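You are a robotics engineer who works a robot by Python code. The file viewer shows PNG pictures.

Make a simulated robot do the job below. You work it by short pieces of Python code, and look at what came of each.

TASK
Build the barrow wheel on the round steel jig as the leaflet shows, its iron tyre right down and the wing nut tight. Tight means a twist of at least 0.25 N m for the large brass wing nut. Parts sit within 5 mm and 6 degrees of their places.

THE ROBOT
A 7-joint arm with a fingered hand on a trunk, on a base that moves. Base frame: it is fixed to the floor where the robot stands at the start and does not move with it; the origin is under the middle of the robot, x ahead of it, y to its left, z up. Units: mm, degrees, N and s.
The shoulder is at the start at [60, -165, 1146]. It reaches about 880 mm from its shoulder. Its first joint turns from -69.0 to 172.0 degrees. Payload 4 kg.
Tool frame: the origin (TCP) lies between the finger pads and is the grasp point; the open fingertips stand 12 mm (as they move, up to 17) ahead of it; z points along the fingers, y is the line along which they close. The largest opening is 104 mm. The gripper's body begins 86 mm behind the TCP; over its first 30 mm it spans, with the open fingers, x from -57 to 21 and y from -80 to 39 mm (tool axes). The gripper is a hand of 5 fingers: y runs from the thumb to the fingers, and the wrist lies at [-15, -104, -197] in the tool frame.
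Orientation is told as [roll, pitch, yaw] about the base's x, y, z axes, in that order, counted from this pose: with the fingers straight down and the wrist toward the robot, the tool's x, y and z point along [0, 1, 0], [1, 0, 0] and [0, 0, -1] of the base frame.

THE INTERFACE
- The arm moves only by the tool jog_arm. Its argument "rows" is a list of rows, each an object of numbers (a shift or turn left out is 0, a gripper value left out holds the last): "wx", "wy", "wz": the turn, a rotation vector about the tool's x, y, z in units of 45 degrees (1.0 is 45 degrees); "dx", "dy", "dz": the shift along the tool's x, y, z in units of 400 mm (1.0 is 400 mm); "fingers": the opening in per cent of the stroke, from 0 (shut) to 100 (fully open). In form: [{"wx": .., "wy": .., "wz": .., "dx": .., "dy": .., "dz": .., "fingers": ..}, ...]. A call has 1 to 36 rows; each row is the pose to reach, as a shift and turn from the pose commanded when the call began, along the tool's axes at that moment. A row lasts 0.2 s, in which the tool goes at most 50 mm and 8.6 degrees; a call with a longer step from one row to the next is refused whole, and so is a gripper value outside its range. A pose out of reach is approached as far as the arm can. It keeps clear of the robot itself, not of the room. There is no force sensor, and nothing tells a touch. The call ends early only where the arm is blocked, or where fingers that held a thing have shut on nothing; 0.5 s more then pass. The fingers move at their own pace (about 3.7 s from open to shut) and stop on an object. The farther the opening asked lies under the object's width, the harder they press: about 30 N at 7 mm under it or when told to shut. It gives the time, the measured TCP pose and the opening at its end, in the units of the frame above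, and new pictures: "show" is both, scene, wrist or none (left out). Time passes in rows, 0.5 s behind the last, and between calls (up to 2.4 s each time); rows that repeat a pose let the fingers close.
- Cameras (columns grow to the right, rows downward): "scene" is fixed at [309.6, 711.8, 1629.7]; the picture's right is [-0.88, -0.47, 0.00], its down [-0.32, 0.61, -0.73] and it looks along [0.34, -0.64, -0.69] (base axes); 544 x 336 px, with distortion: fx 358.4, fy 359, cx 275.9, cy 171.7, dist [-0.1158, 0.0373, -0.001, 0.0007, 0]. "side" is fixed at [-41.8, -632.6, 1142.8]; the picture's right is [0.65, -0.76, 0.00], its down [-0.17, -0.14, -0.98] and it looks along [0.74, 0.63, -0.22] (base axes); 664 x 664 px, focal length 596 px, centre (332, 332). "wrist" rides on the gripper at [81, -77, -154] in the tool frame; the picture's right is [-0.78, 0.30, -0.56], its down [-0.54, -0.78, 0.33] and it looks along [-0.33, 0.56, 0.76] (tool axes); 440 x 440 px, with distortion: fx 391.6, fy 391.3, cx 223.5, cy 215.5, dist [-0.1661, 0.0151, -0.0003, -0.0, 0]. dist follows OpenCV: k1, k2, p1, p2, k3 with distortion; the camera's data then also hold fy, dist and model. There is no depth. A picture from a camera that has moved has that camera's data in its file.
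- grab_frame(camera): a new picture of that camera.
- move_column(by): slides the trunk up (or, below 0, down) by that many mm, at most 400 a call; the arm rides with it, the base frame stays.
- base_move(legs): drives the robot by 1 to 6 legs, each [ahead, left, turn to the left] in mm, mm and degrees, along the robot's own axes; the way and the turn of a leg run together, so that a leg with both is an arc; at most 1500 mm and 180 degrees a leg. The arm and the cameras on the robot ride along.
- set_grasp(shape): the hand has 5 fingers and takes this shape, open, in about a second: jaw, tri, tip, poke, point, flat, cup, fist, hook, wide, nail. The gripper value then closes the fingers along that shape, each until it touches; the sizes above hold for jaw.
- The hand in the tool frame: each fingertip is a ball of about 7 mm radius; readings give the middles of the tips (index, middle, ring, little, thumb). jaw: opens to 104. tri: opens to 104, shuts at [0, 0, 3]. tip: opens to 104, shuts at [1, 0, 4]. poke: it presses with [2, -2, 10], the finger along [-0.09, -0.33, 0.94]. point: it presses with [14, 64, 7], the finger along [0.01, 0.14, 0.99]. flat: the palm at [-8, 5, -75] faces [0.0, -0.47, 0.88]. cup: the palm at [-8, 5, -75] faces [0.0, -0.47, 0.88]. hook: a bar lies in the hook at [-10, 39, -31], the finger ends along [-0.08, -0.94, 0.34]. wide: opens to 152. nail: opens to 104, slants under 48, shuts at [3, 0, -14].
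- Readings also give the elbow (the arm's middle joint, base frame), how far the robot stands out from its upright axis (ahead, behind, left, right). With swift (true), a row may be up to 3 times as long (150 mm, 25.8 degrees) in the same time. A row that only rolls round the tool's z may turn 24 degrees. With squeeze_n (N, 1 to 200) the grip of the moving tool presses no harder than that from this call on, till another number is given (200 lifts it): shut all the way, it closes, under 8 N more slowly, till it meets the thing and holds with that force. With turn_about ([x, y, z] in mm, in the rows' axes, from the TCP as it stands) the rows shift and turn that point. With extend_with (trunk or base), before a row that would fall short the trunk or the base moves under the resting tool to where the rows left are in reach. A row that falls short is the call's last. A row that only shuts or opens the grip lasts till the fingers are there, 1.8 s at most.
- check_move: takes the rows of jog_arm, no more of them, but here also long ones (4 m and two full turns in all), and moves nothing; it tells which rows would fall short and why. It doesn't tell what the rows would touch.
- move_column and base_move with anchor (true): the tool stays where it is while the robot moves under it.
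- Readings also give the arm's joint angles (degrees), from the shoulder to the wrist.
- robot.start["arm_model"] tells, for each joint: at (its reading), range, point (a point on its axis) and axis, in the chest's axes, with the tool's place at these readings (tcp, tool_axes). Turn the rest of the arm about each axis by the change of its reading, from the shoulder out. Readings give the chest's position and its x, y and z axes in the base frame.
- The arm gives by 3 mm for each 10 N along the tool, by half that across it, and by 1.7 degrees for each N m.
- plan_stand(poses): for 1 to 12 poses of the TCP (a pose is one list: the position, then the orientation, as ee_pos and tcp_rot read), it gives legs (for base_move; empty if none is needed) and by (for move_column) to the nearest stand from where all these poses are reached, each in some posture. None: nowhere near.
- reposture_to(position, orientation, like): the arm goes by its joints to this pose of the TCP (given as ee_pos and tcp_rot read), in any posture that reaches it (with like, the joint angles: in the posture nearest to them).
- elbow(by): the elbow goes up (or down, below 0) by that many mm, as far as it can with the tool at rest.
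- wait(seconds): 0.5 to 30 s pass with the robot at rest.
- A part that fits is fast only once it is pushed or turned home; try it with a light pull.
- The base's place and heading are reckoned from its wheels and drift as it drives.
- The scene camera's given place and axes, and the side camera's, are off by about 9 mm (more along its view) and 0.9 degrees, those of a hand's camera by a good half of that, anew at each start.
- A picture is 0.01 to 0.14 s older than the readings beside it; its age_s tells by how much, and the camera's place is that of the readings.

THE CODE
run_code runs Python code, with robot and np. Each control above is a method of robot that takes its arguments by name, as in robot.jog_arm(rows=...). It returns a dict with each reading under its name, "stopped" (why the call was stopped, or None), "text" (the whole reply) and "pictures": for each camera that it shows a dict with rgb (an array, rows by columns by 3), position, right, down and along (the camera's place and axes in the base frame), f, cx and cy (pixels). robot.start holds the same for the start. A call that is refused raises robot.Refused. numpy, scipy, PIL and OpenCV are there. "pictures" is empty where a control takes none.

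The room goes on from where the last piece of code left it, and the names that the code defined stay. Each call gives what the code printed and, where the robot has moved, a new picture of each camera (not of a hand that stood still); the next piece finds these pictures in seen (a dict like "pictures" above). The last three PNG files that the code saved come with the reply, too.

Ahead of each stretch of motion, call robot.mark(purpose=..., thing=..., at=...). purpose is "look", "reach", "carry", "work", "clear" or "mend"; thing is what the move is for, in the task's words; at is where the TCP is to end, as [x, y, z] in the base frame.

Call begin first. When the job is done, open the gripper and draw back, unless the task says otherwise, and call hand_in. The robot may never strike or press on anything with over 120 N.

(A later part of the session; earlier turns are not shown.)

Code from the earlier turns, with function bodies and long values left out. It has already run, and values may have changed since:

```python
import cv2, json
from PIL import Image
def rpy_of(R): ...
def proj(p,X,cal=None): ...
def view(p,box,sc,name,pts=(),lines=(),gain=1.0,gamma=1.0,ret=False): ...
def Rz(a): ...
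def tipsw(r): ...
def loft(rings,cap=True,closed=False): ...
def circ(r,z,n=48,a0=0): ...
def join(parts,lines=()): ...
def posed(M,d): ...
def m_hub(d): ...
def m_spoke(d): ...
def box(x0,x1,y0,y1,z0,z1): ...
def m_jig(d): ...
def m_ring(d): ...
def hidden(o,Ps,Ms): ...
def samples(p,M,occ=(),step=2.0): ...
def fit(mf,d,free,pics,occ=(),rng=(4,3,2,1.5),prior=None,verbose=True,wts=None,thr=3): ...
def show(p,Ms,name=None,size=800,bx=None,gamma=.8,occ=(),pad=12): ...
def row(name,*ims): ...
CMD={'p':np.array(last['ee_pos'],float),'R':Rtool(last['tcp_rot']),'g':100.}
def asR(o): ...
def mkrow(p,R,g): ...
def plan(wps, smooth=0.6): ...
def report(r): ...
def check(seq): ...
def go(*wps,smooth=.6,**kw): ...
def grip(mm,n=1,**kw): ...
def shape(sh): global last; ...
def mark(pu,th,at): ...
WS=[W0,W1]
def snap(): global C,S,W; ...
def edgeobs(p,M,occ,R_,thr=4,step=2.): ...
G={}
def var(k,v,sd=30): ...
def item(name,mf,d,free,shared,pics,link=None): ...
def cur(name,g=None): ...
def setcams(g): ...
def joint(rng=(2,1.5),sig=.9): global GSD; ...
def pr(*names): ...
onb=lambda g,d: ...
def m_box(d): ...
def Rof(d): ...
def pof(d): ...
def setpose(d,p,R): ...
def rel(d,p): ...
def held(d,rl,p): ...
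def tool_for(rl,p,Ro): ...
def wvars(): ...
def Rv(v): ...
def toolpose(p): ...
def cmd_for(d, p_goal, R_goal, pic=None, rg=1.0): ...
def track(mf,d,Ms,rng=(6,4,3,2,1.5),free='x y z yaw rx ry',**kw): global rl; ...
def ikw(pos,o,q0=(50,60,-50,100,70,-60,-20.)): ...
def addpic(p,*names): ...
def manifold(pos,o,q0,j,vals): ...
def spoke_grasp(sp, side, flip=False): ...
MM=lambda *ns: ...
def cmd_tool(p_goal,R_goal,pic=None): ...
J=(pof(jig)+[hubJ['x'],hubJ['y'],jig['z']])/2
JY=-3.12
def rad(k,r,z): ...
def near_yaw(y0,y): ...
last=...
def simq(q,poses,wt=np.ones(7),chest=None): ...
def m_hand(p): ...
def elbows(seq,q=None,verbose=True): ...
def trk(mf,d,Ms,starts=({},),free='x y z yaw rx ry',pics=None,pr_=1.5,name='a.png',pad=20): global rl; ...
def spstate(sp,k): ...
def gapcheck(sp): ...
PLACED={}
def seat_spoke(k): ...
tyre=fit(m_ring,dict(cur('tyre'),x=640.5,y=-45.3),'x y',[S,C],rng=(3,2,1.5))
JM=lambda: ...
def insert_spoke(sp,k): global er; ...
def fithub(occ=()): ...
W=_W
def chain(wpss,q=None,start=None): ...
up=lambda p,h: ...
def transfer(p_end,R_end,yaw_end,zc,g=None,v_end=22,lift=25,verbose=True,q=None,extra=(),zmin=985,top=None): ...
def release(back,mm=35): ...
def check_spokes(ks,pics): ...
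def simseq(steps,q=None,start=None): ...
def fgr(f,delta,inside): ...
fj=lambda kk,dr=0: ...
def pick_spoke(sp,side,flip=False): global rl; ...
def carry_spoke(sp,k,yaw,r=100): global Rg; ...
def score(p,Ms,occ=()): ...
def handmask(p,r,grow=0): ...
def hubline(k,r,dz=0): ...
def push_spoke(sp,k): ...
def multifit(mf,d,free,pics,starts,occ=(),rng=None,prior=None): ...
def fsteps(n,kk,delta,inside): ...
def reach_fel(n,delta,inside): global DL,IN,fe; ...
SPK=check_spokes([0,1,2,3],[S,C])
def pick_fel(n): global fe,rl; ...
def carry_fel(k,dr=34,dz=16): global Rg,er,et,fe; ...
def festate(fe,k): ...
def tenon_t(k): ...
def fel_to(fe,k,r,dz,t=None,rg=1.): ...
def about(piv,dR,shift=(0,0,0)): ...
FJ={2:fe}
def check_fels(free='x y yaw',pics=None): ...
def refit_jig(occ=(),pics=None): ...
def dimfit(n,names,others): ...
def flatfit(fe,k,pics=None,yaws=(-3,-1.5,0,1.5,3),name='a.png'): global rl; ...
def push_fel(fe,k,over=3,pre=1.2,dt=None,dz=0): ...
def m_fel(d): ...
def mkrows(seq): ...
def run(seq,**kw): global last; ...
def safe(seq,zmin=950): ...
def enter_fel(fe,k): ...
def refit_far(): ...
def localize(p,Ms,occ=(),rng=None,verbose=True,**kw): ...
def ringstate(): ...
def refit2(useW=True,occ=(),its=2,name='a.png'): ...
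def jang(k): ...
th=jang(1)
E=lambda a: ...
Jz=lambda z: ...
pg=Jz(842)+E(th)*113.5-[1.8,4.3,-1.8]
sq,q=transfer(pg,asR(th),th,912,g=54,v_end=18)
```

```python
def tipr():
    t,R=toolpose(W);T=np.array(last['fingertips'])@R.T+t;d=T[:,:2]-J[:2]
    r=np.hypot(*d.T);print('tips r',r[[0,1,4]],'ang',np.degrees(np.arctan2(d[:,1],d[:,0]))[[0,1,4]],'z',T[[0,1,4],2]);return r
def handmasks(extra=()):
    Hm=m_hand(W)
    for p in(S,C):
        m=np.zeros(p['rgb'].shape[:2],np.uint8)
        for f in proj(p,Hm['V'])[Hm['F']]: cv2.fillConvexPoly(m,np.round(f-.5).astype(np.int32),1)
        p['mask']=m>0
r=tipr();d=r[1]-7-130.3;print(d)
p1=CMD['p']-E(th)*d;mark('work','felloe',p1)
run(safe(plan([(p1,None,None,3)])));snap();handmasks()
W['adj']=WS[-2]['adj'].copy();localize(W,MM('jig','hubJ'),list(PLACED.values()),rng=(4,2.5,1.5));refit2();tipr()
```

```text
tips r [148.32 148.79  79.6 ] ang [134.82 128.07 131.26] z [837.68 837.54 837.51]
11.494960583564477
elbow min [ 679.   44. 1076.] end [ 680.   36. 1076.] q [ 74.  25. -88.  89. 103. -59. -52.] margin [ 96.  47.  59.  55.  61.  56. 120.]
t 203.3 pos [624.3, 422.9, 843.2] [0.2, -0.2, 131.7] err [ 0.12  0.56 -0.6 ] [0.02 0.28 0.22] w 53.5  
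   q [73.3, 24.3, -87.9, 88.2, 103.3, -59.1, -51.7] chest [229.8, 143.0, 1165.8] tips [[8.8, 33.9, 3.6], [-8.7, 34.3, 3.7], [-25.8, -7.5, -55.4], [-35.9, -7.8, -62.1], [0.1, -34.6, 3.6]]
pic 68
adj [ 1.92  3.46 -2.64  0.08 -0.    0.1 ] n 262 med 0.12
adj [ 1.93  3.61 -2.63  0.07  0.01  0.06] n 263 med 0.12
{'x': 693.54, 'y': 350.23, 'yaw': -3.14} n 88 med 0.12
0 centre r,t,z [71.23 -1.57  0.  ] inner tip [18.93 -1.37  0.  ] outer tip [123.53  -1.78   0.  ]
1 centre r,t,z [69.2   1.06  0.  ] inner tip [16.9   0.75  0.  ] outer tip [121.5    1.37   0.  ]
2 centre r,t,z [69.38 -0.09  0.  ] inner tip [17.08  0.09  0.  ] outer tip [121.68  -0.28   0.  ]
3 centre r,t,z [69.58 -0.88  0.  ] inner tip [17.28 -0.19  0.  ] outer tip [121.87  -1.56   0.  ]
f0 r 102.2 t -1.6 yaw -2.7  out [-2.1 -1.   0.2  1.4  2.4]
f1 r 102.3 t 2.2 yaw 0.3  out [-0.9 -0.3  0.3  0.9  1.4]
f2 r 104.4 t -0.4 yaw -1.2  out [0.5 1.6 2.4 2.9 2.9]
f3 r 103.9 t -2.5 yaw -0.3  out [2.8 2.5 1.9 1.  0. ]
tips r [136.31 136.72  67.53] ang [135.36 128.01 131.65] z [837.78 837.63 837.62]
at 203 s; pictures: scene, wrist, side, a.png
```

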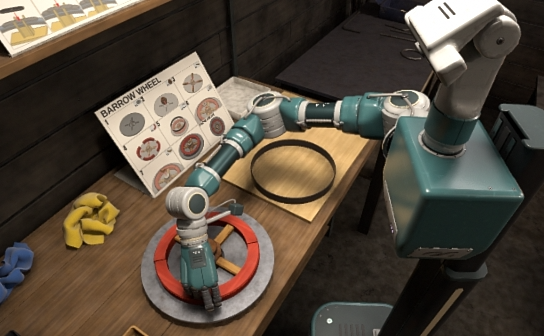

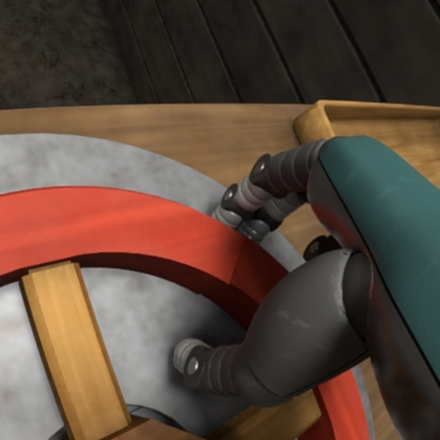

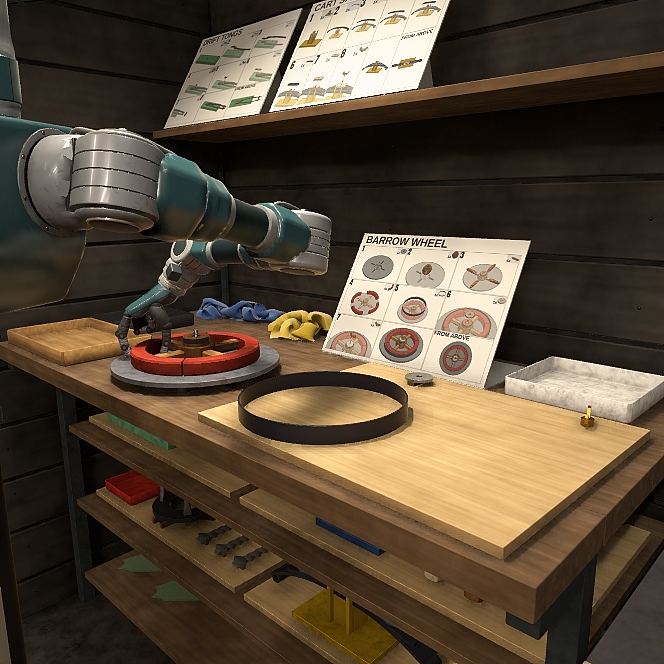

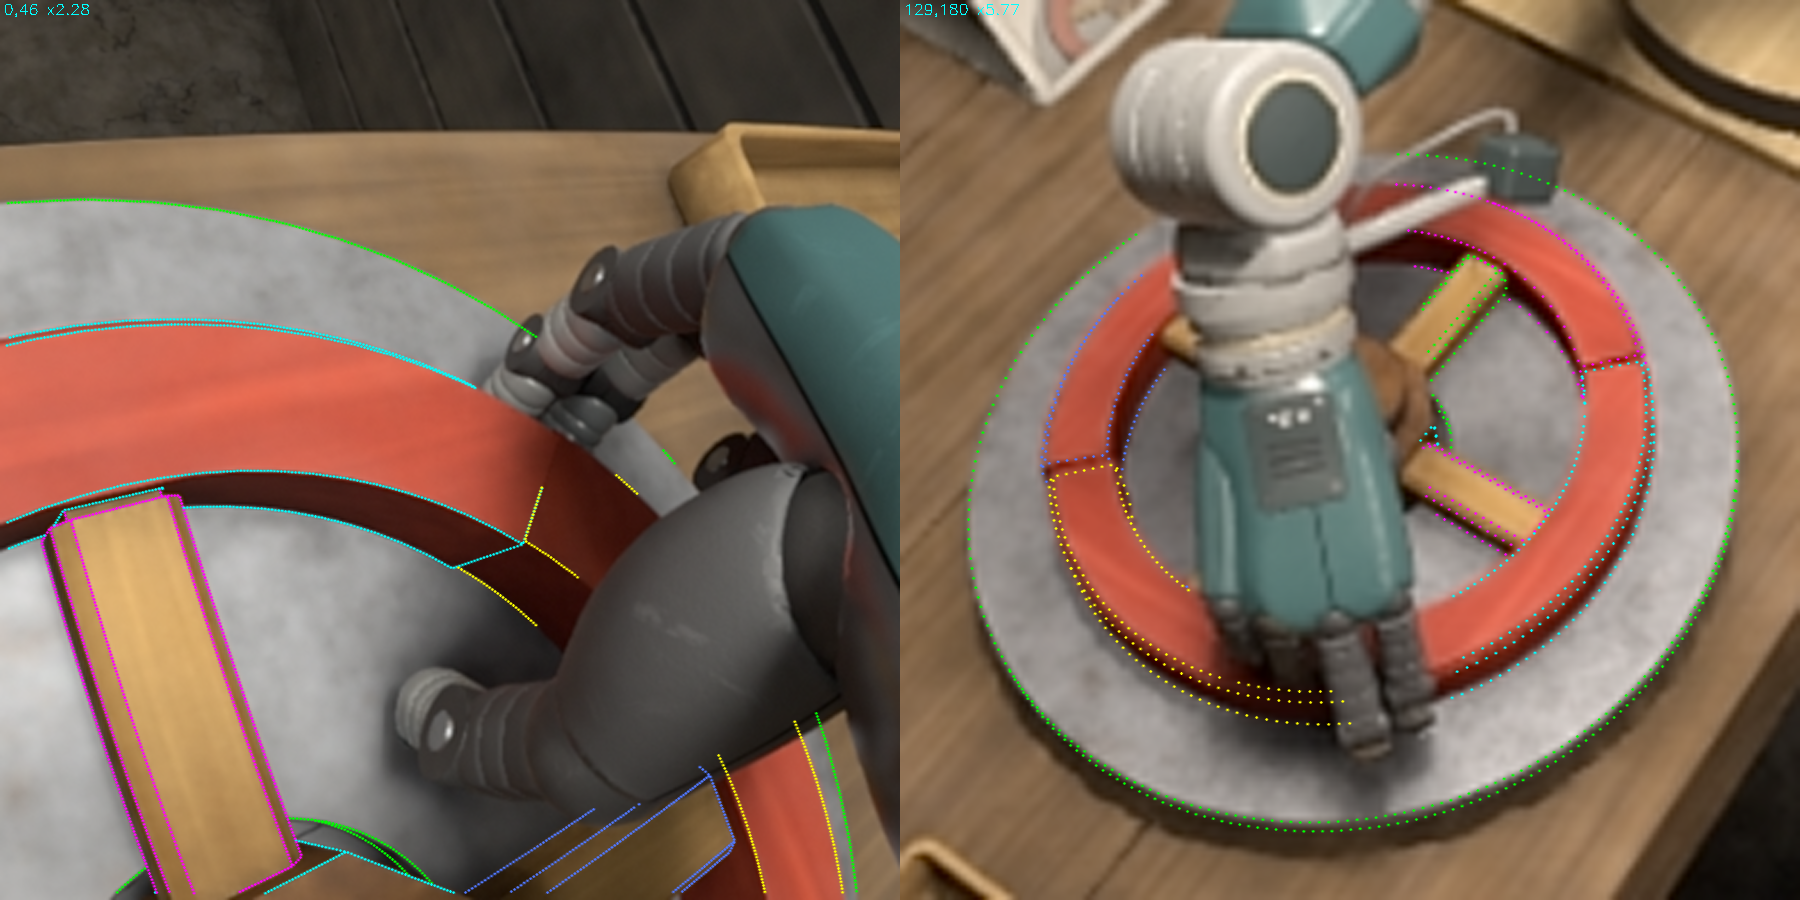

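```python
def presspose(thc,yaw,dig,adj,op=68,rr=135.8):
    tp={'m':[-8.7,op/2+7.3,3.6],'t':[0,-op/2-7.7,3.6],'i':[8.8,op/2+7,3.6]};R=asR(yaw)
    t=Jz(839.5)+E(thc)*rr-R@tp[dig]
    for n,v in tp.items():
        d=Rz(-thc)@(t+R@v-Jz(0));print(n,d[:2].round(1),'r at descent',round(np.hypot(d[0]+9,d[1]),1),end=' | ')
    print();return t-np.array(adj)
pp=presspose(178.5,150,'m',[2.2,3.7,-2.2]);e=E(177)
p0=CMD['p'];mark('work','felloe',pp)
sq=plan([(p0-E(th)*1.3,None,None,1.5)],0)
_p=CMD['p'].copy();CMD['p']=sq[-1][0]
sq+=plan([(p0+E(th)*6+[0,0,2],None,68,8),(p0+E(th)*6+[0,0,30],None,None,20),(pp+e*9+[0,0,30],150),(pp+e*9,None,None,15),(pp-e*3,None,None,4)]);CMD['p']=_p
run(safe(sq));CMD['yaw']=150;snap();handmasks()
W['adj']=np.array([2.2,3.7,-2.2,0,0,0]);localize(W,MM('jig','hubJ'),list(PLACED.values()),rng=(4,2.5,1.5));refit2();tipr()
```

```text
m [135.8  -0. ] r at descent 144.8 | t [67.  47.2] r at descent 89.5 | i [143.9  15.5] r at descent 153.7 | 
elbow min [ 680.   35. 1076.] end [ 675.  -36. 1078.] q [ 72.  37. -88. 103. 108. -67. -67.] margin [ 94.  48.  59.  38.  56.  48. 105.]
t 206.4 pos [588.9, 322.0, 845.2] [0.0, 0.0, 150.1] err [-1.11  0.27 -0.1 ] [0.  0.  0.1] w 66.8  
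   q [71.5, 36.4, -87.3, 102.7, 107.3, -67.8, -66.8] chest [228.3, 141.1, 1165.8] tips [[8.8, 40.5, 4.4], [-8.5, 43.0, 4.0], [-25.8, -7.5, -55.4], [-35.9, -7.8, -62.1], [-0.1, -42.6, 3.1]]
pic 69
adj [ 2.02  2.62 -3.1  -0.03 -0.07  0.06] n 230 med 0.13
adj [ 2.03  2.6  -3.06 -0.03 -0.06  0.04] n 229 med 0.12
{'x': 693.68, 'y': 350.23, 'yaw': -3.5} n 254 med 0.19
0 centre r,t,z [71.21 -0.95  0.  ] inner tip [18.91 -0.35  0.  ] outer tip [123.51  -1.55   0.  ]
1 centre r,t,z [68.92  0.72  0.  ] inner tip [16.62  0.12  0.  ] outer tip [121.21   1.31   0.  ]
2 centre r,t,z [68.98 -0.18  0.  ] inner tip [16.68 -0.13  0.  ] outer tip [121.28  -0.23   0.  ]
3 centre r,t,z [69.58 -0.88  0.  ] inner tip [17.28 -0.19  0.  ] outer tip [121.87  -1.56   0.  ]
f0 r 102.8 t -1.2 yaw -2.2  out [-1.3 -0.2  0.8  1.8  2.5]
f1 r 102.4 t 0.1 yaw -0.5  out [-0.4  0.   0.4  0.8  1. ]
f2 r 102.0 t 0.1 yaw -0.1  out [-0.2 -0.1  0.   0.1  0.2]
f3 r 103.8 t -3.1 yaw -0.2  out [ 3.2  2.7  1.9  0.7 -0.5]
tips r [142.49 135.56  79.99] ang [-175.    178.38 -144.88] z [838.69 839.13 840.03]
at 206 s; pictures: scene, wrist, side, a.png
```

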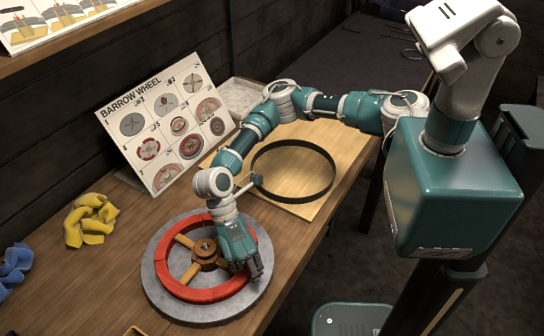

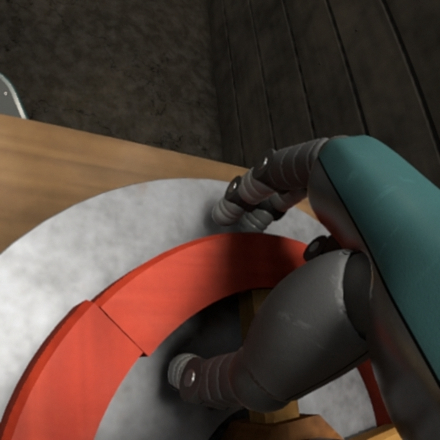

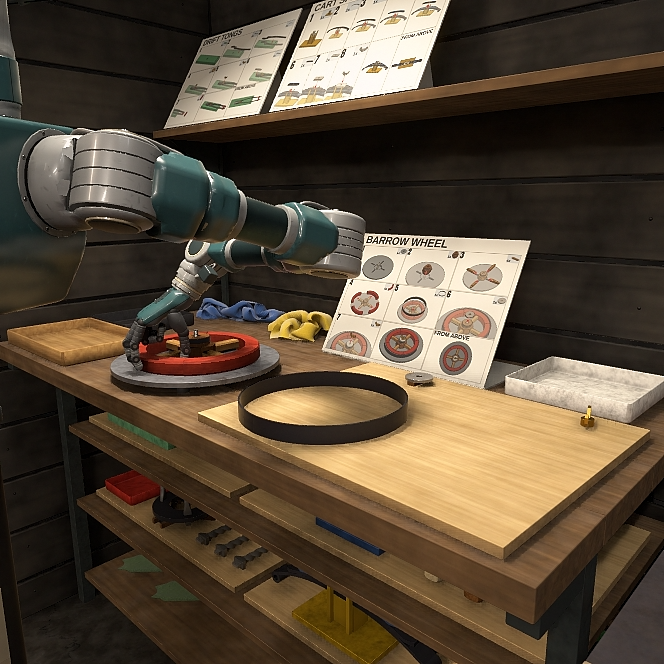

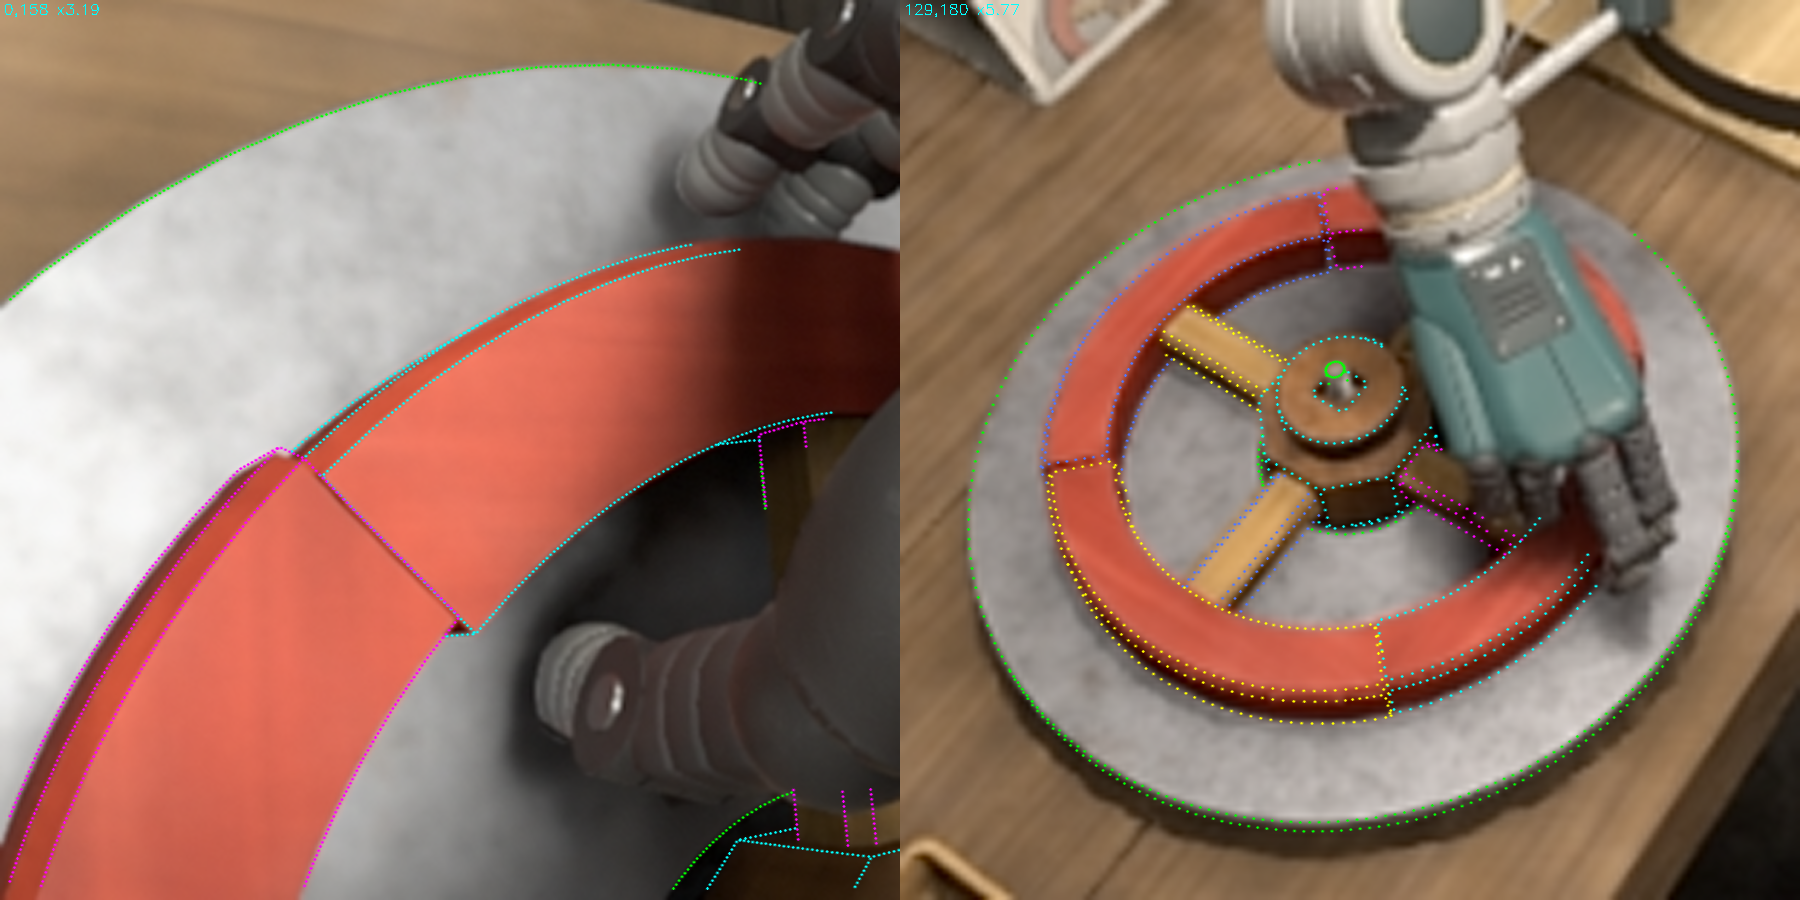

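```python
pp=presspose(1,155,'t',[5.3,2.6,-2]);e0=e;e=E(-8)
p0=CMD['p'];mark('work','felloe',pp);zz=lambda p,z:np.array([p[0],p[1],z])
sq=plan([(p0+e0*8+[0,0,1],None,None,8),(zz(p0+e0*8,915),None,None,28),(zz(pp+e*9,915),155),(pp+e*9,None,None,20),(pp-e*3,None,None,4)])
run(safe(sq));CMD['yaw']=155;snap();handmasks()
W['adj']=np.array([5.3,2.6,-2,0,0,0]);localize(W,MM('jig','hubJ'),list(PLACED.values()),rng=(4,2.5,1.5));refit2();tipr()
```

```text
m [65.  44.2] r at descent 86.2 | t [135.8  -0. ] r at descent 144.8 | i [57.6 28.3] r at descent 72.4 | 
elbow min [ 674.  -36. 1076.] end [ 672.  102. 1090.] q [  77.   14.  -84.   40.  115.  -92. -106.] margin [88. 35. 60. 33. 47. 19. 64.]
t 210.3 pos [785.1, 367.5, 844.7] [0.1, 0.0, 154.7] err [ 1.84 -0.53 -0.4 ] [-0.09  0.04 -0.3 ] w 70.2  
   q [76.3, 14.1, -82.7, 41.5, 114.1, -91.5, -104.4] chest [231.3, 142.9, 1167.2] tips [[8.8, 40.5, 4.4], [-9.1, 40.6, 4.5], [-25.8, -7.5, -55.4], [-35.9, -7.8, -62.1], [-1.1, -46.5, 2.8]]
pic 70
adj [ 5.99  3.53 -1.93 -0.16 -0.03  0.1 ] n 567 med 0.24
adj [ 5.83  3.51 -1.79 -0.16 -0.07  0.11] n 534 med 0.24
{'x': 693.56, 'y': 350.18, 'yaw': -3.42} n 805 med 0.21
0 centre r,t,z [68.73 -0.54  0.  ] inner tip [16.43 -0.23  0.  ] outer tip [121.03  -0.84   0.  ]
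1 centre r,t,z [67.19 -0.    0.  ] inner tip [14.9  -0.93  0.  ] outer tip [119.48   0.93   0.  ]
2 centre r,t,z [69.23 -0.31  0.  ] inner tip [16.93 -0.11  0.  ] outer tip [121.53  -0.51   0.  ]
3 centre r,t,z [69.07 -0.41  0.  ] inner tip [16.77  0.37  0.  ] outer tip [121.36  -1.19   0.  ]
f0 r 102.1 t -1.1 yaw -0.6  out [0.2 0.2 0.1 0.1 0.1]
f1 r 102.6 t -0.1 yaw -0.0  out [0.4 0.5 0.6 0.5 0.4]
f2 r 101.8 t -1.0 yaw -0.8  out [-0.4 -0.4 -0.2 -0.   0.1]
f3 r 103.8 t -2.4 yaw -0.3  out [2.5 2.3 1.8 1.  0.1]
tips r [ 64.37  79.47 139.48] ang [28.51 36.21  1.04] z [838.53 838.4  840.23]
at 210 s; pictures: scene, wrist, side, a.png
```

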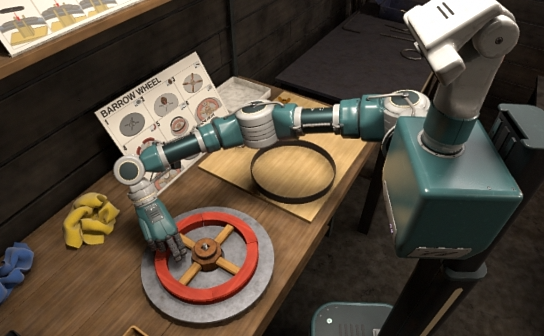

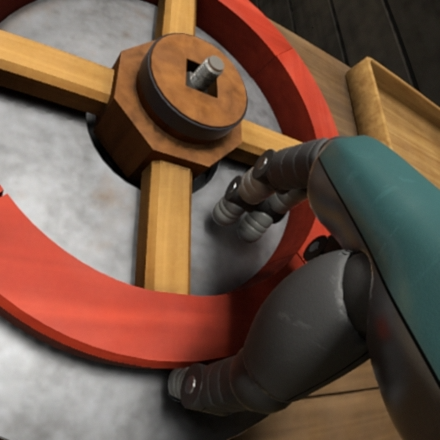

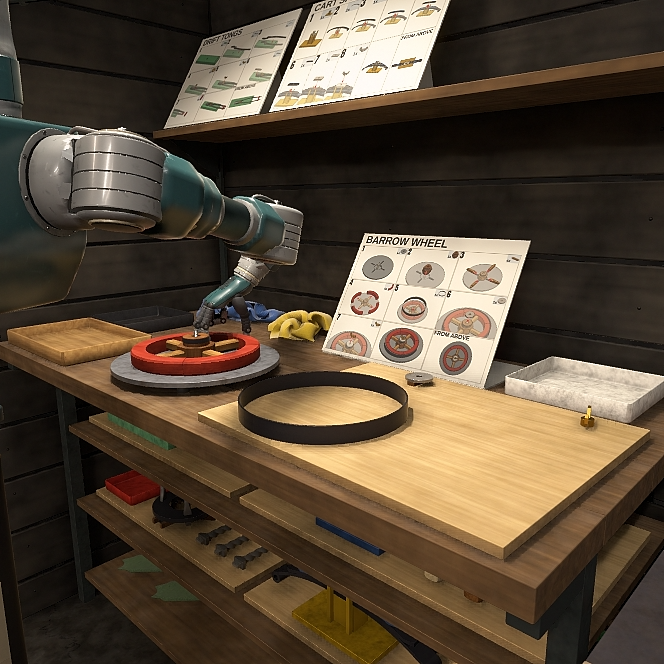

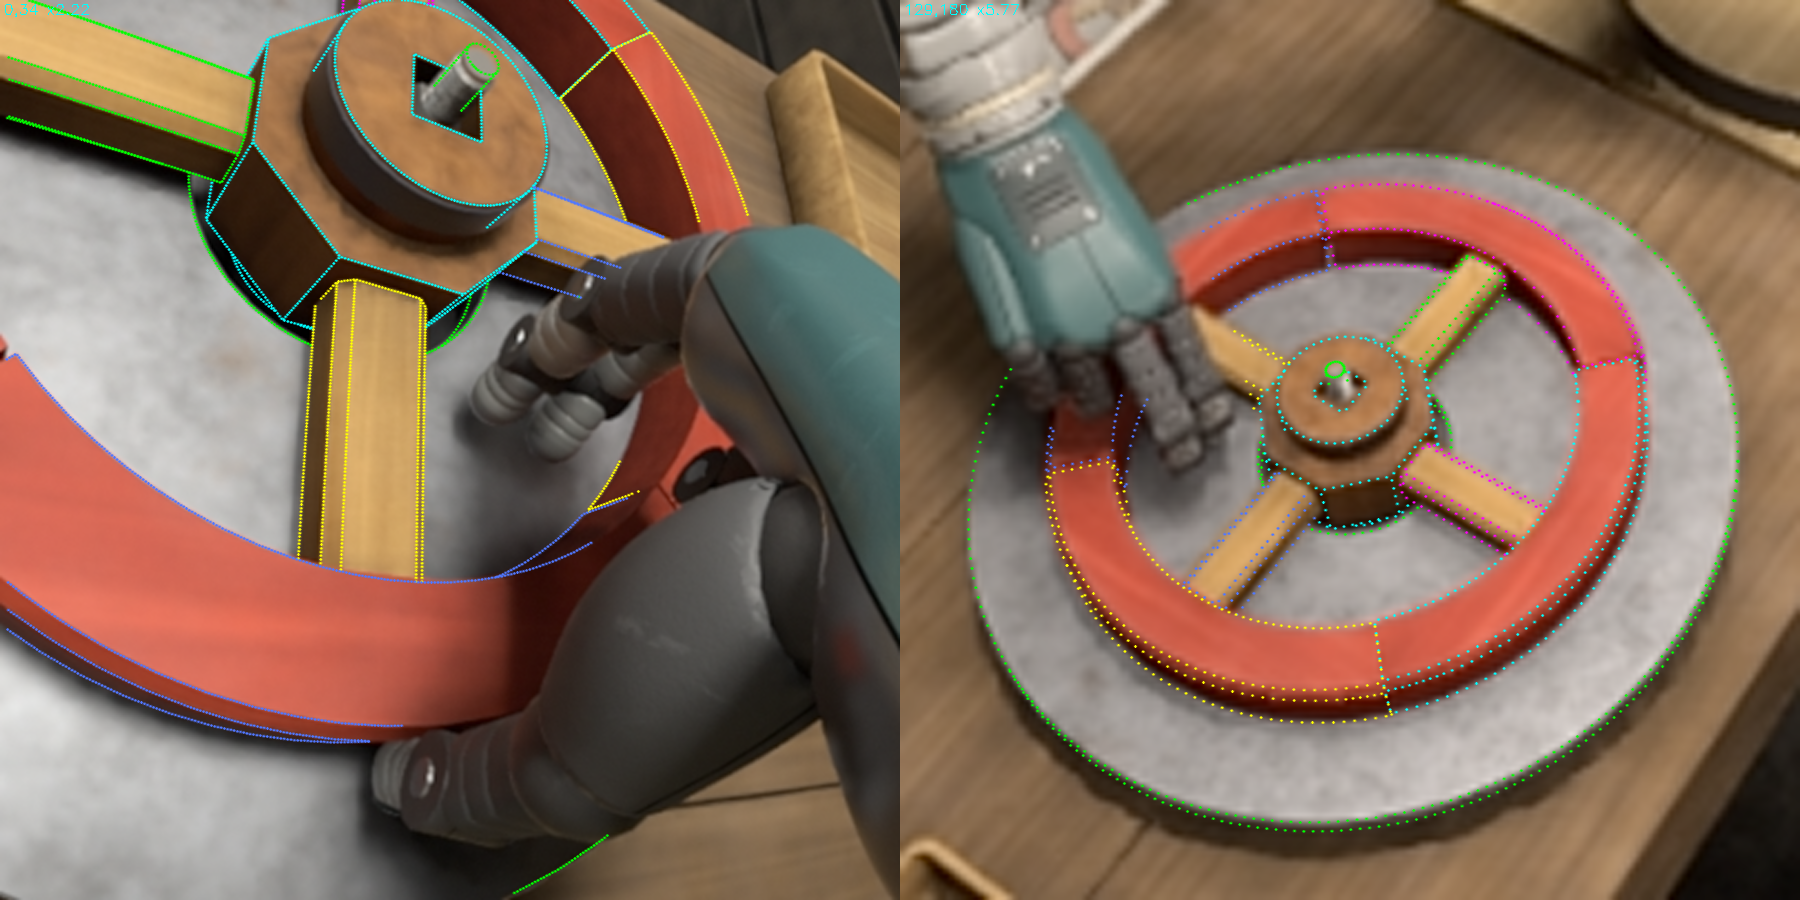

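```python
pp=presspose(265,110,'t',[3.4,.6,-2.3],rr=138.5);e0=e;e=E(269)
p0=CMD['p'];mark('work','felloe',pp)
sq=plan([(p0+e0*10+[0,0,1],None,None,8),(zz(p0+e0*10,912),None,None,28),(zz(pp+e*9,912),110),(pp+e*9,None,None,20),(pp-e*3,None,None,4)])
run(safe(sq));CMD['yaw']=110;snap();handmasks()
W['adj']=np.array([3.4,.6,-2.3,0,0,0]);localize(W,MM('jig','hubJ'),list(PLACED.values()),rng=(4,2.5,1.5));refit2();tipr()
```

```text
m [ 59.6 -27.2] r at descent 73.8 | t [138.5   0. ] r at descent 147.5 | i [ 67.3 -42.9] r at descent 87.5 | 
elbow min [ 675.  100. 1089.] end [ 640. -147. 1097.] q [ 69.  57. -86. 111.  97. -50. -40.] margin [89. 37. 61. 30. 48. 20. 66.]
t 214.4 pos [664.7, 251.8, 846.1] [-0.2, 0.0, 109.9] err [ 0.83 -2.03  0.7 ] [ 0.07 -0.19 -0.1 ] w 68.6  
   q [71.4, 56.3, -88.8, 110.9, 97.6, -49.5, -39.3] chest [230.0, 140.4, 1166.5] tips [[8.8, 40.5, 4.4], [-9.1, 40.6, 4.5], [-25.8, -7.5, -55.4], [-35.9, -7.8, -62.1], [0.3, -43.6, 2.9]]
pic 71
adj [ 2.88  0.61 -3.55  0.15  0.15  0.29] n 472 med 0.32
adj [ 2.85  0.6  -3.57  0.15  0.15  0.28] n 469 med 0.3
{'x': 693.55, 'y': 350.22, 'yaw': -3.42} n 162 med 0.34
0 centre r,t,z [68.61 -0.8   0.  ] inner tip [16.31 -0.28  0.  ] outer tip [120.9   -1.32   0.  ]
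1 centre r,t,z [67.1   0.01  0.  ] inner tip [14.81 -0.52  0.  ] outer tip [119.4    0.54   0.  ]
2 centre r,t,z [69.55  0.38  0.  ] inner tip [17.25  0.55  0.  ] outer tip [121.85   0.2    0.  ]
3 centre r,t,z [68.85 -1.54  0.  ] inner tip [16.55 -1.37  0.  ] outer tip [121.15  -1.72   0.  ]
f0 r 101.5 t -2.2 yaw -1.2  out [-0.2 -0.4 -0.4 -0.4 -0.4]
f1 r 102.3 t 1.2 yaw 0.1  out [-0.4 -0.   0.3  0.6  0.9]
f2 r 102.8 t 0.0 yaw -0.4  out [0.1 0.5 0.8 1.  1.1]
f3 r 101.7 t -2.3 yaw -0.3  out [ 1.1  0.4 -0.3 -0.9 -1.5]
tips r [ 77.64  62.94 137.11] ang [-128.75 -120.36  -94.9 ] z [837.77 837.69 838.95]
at 214 s; pictures: scene, wrist, side, a.png
```

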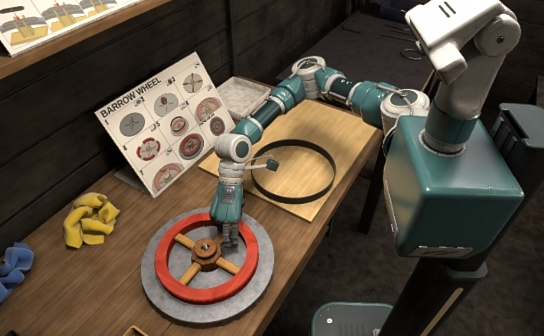

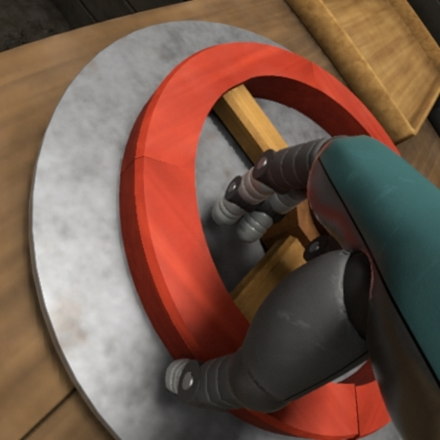

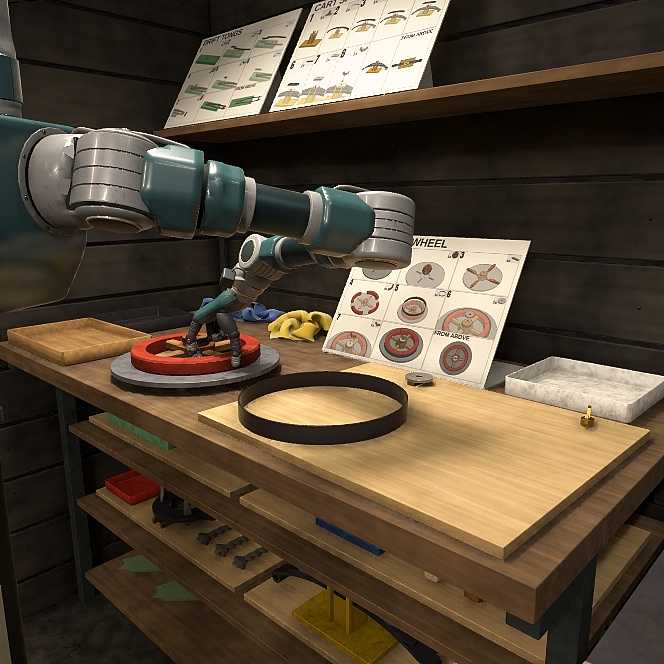

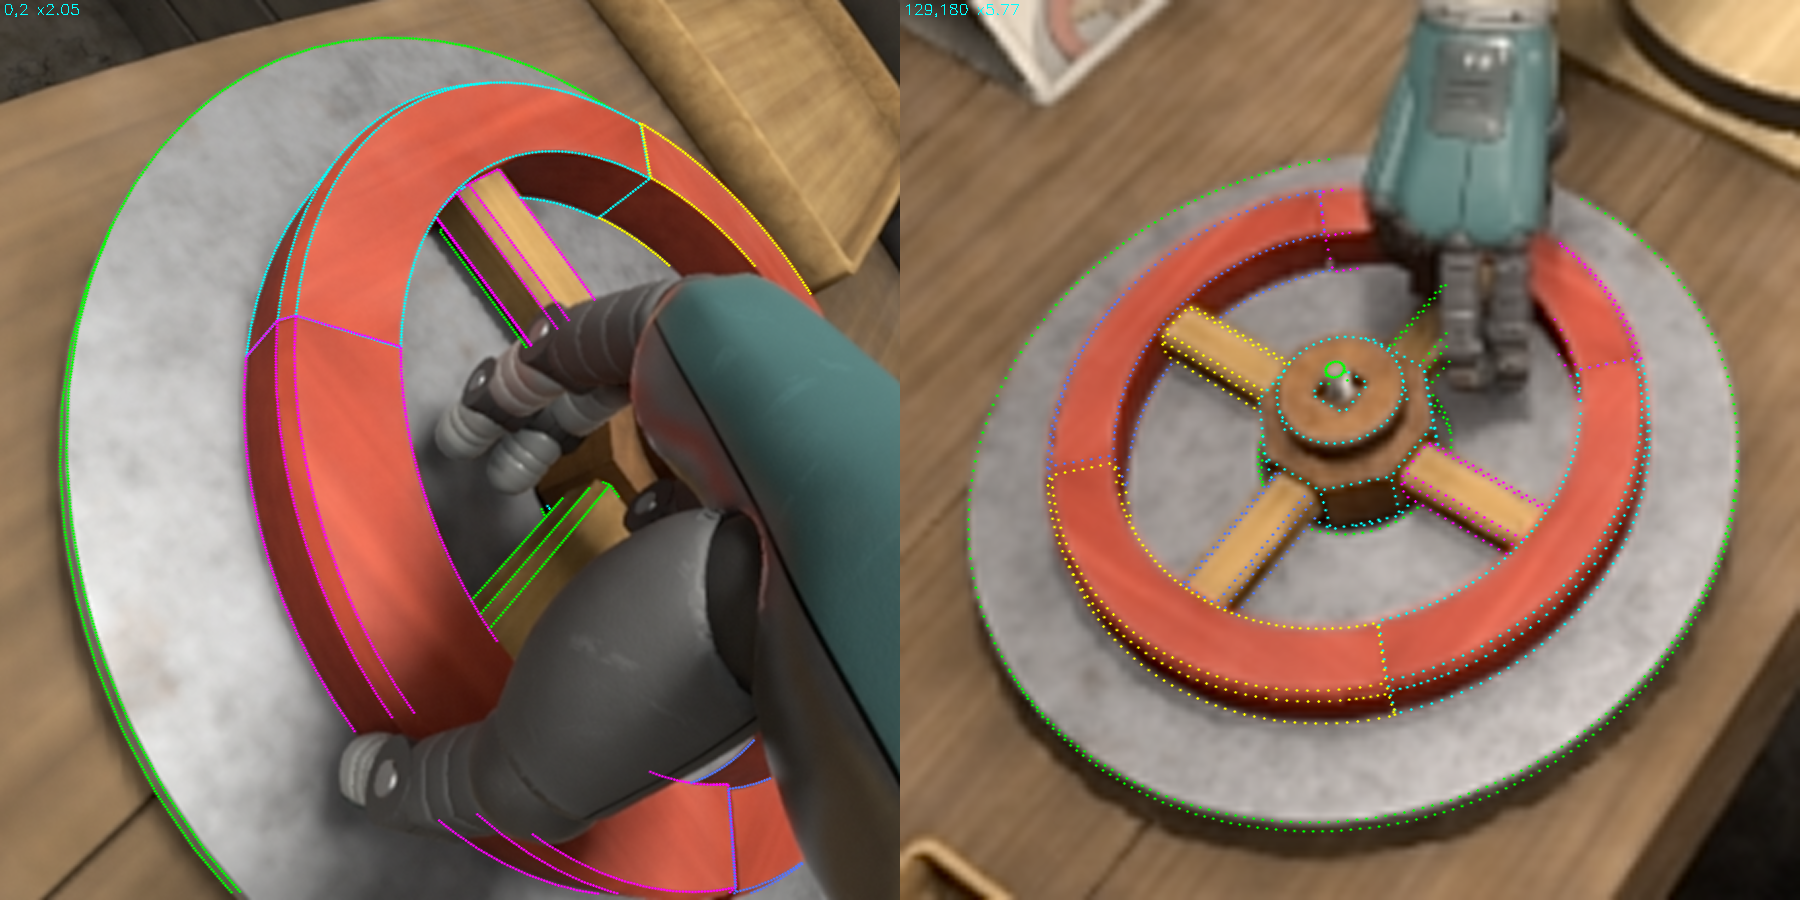

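```python
ty2=fit(m_ring,tyre,'x y',[S,C],rng=(3,2,1.5))
ty3=fit(m_ring,ty2,'x y ri ro H',[S,C],rng=(2,1.5,1.5))
def Rt(th,ph): return Rv(E(th+90)*ph)@asR(th)
tc=pof(ty2);_c=dict(CMD)
for th_ in(20,45,70,90,110,130,160):
    print('--',th_);q=last['joint angles']
    for p in(tc+E(th_)*134+[0,0,18],Jz(860)+E(th_)*134):
        sq,q=transfer(p,Rt(th_,30),th_,930,q=q);CMD['p'],CMD['R'],CMD['yaw']=p,Rt(th_,30),th_
    CMD.clear();CMD.update(_c)
row('a.png',show(S,[m_ring(ty3)],size=900),show(C,[m_ring(ty3)],size=900))
Sx=WS[63]['S'];view(Sx,(200,250,320,370),7,'b.png',gamma=.7)
```

```text
{'x': 640.49, 'y': -45.28} n 1176 med 0.25
{'x': 639.5, 'y': -45.68, 'ri': 133.68, 'ro': 134.35, 'H': 28.52} n 1181 med 0.13
-- 20
path: rows 23 bow 0 f [0.1  0.35] elbow z 1104 q [ 73.  77. -90. 103.  79. -69.  33.] margin [ 88.  60.  57.  27.  57.  34. 133.]
path: rows 20 bow 0 f [0.33 0.67] elbow z 1106 q [ 79.  13. -84.  53.  75. -82.  45.] margin [ 86.  36.  58.  22.  81.  28. 103.]
-- 45
path: rows 20 bow 0 f [0.1  0.35] elbow z 1104 q [ 75.  73. -92. 109.  78. -69.  18.] margin [ 86.  65.  55.  25.  58.  34. 133.]
path: rows 20 bow 0 f [0.33 0.67] elbow z 1114 q [ 81.   4. -88.  46.  80. -78.  22.] margin [ 84.  27.  56.  22.  79.  32. 125.]
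-- 70
path: rows 18 bow 70 f [0.33 0.67] elbow z 1104 q [ 76.  70. -94. 118.  76. -70.   4.] margin [ 85.  71.  53.  23.  58.  35. 133.]
path: rows 20 bow 70 f [0.33 0.67] elbow z 1123 q [ 83.   0. -93.  49.  86. -76.   4.] margin [ 82.  23.  53.  23.  76.  35. 161.]
-- 90
path: rows 17 bow 0 f [0 0] elbow z 1104 q [ 74.  70. -94. 127.  74. -71.  -7.] margin [ 86.  69.  53.  14.  55.  34. 128.]
path: rows 20 bow 0 f [0.33 0.67] elbow z 1124 q [ 83.  -0. -94.  57.  87. -76.  -7.] margin [ 82.  23.  53.  14.  74.  35. 163.]
-- 110
path: rows 17 bow 0 f [0.33 0.67] elbow z 1104 q [ 71.  72. -95. 135.  72. -72. -20.] margin [ 88.  67.  52.   5.  57.  34. 130.]
path: rows 20 bow 0 f [0.33 0.67] elbow z 1122 q [ 84.   2. -97.  69.  89. -75. -18.] margin [ 80.  25.  50.   5.  65.  34. 144.]
-- 130
path: rows 17 bow 0 f [0.65 0.9 ] elbow z 1104 q [ 67.  77. -95. 144.  68. -73. -36.] margin [ 90.  65.  52.   0.  50.  33. 113.]
path: rows 20 bow 0 f [0.33 0.67] elbow z 1119 q [ 85.   4. -98.  81.  90. -75. -28.] margin [ 80.  27.  49.   0.  56.  33. 124.]
-- 160
path: rows 19 bow 0 f [0.33 0.67] elbow z 1104 q [ 62.  93. -99. 144.  63. -70. -72.] margin [91. 46. 48.  0. 46. 32. 95.]
path: rows 20 bow 0 f [0.33 0.67] elbow z 1118 q [ 84.  12. -98. 100.  88. -77. -47.] margin [81. 35. 48.  0. 47. 31. 95.]
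at 214 s; pictures: a.png, b.png
```

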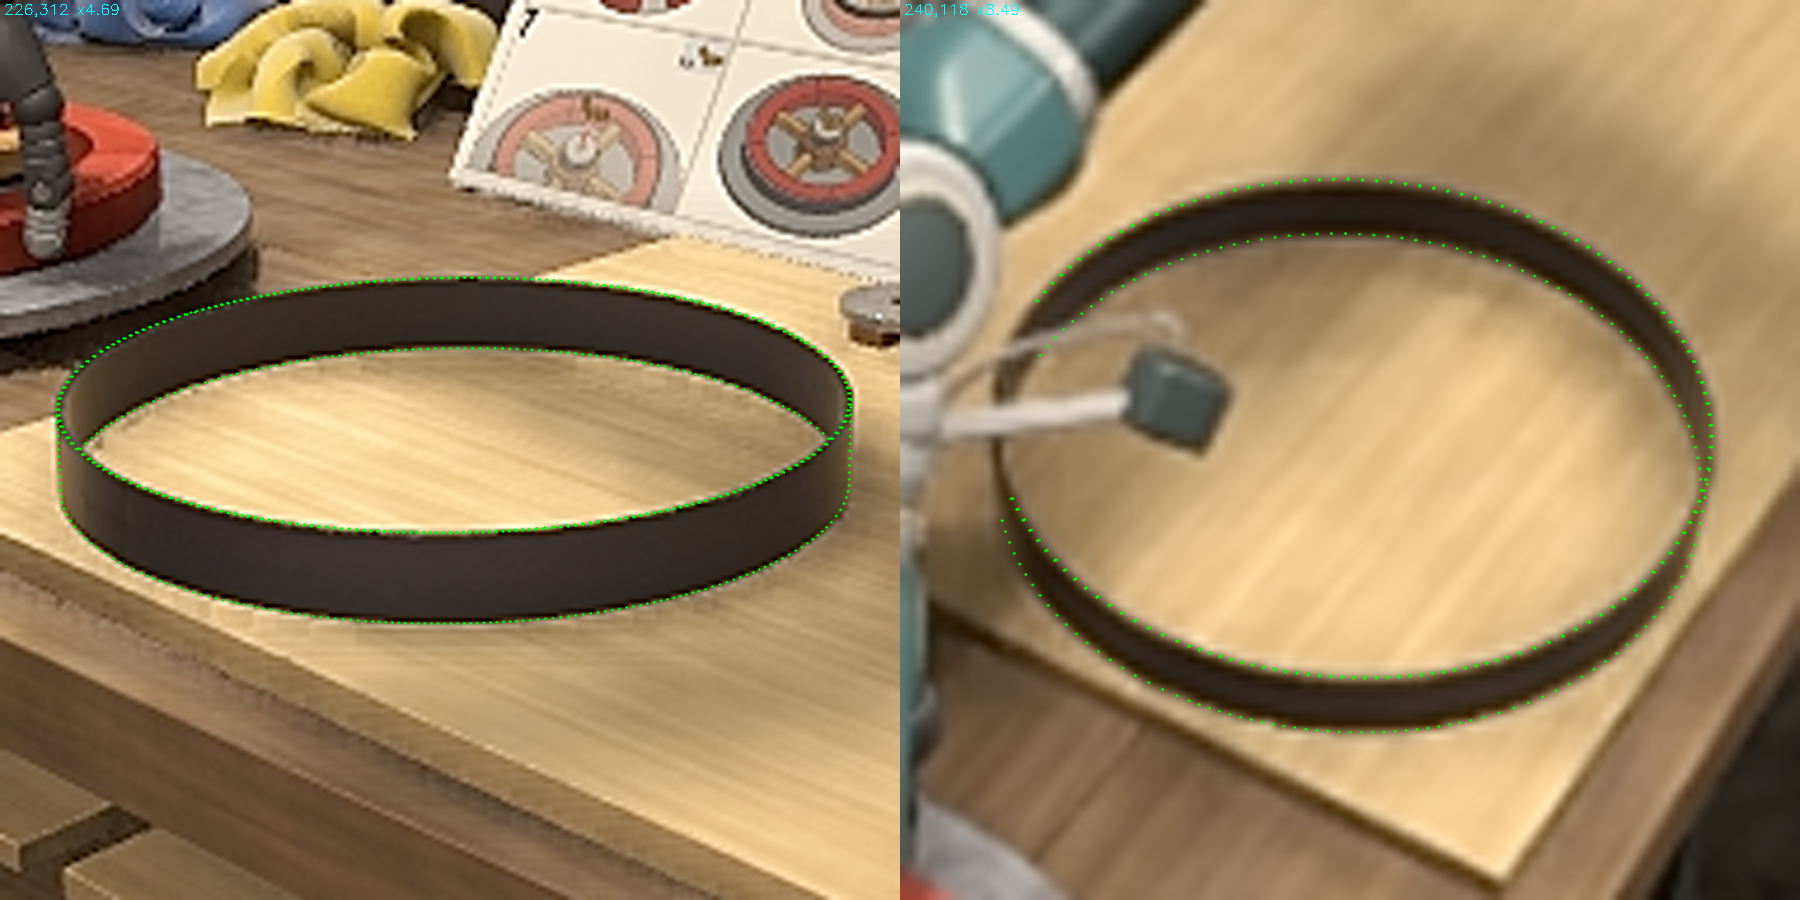

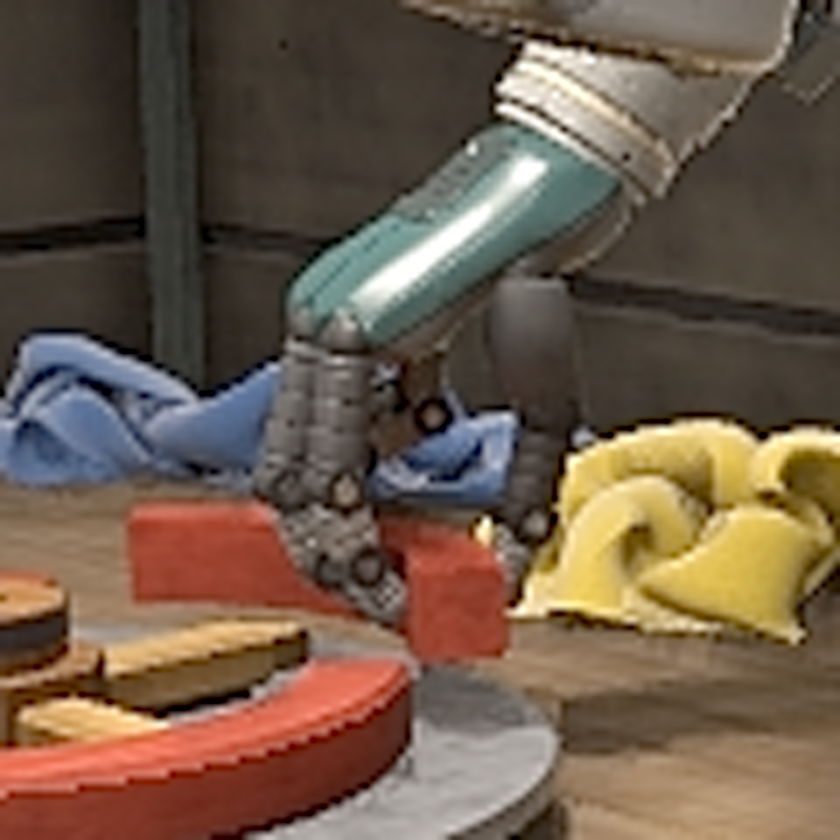

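```python
ims=[]
for i in(10,11,19,20,28,29):
    p=WS[i]
    t_=fit(m_ring,dict(tyre,ri=133.3,ro=134.8),'x y ri ro H',[p],rng=(4,3,2,1.5),prior=dict(ri=1,ro=1,H=1));print(i)
    ims.append(view(p,(0,0,440,440),1.5,None,gamma=.6,ret=True))
Image.fromarray(np.vstack([np.hstack(ims[:3]),np.hstack(ims[3:])])).save('a.png')
```

```text
{'x': 640.0, 'y': -56.06, 'ri': 142.55, 'ro': 142.58, 'H': 27.25} n 403 med 0.25
10
{'x': 639.56, 'y': -42.44, 'ri': 133.08, 'ro': 137.25, 'H': 21.56} n 157 med 0.26
11
{'x': 639.61, 'y': -46.15, 'ri': 134.09, 'ro': 134.09, 'H': 30.37} n 851 med 0.17
19
{'x': 639.78, 'y': -46.16, 'ri': 134.81, 'ro': 137.65, 'H': 27.92} n 685 med 0.12
20
{'x': 640.62, 'y': -45.03, 'ri': 133.02, 'ro': 135.88, 'H': 27.66} n 1581 med 0.19
28
{'x': 640.73, 'y': -43.42, 'ri': 134.04, 'ro': 136.99, 'H': 28.17} n 1716 med 0.22
29
at 214 s; pictures: a.png
```

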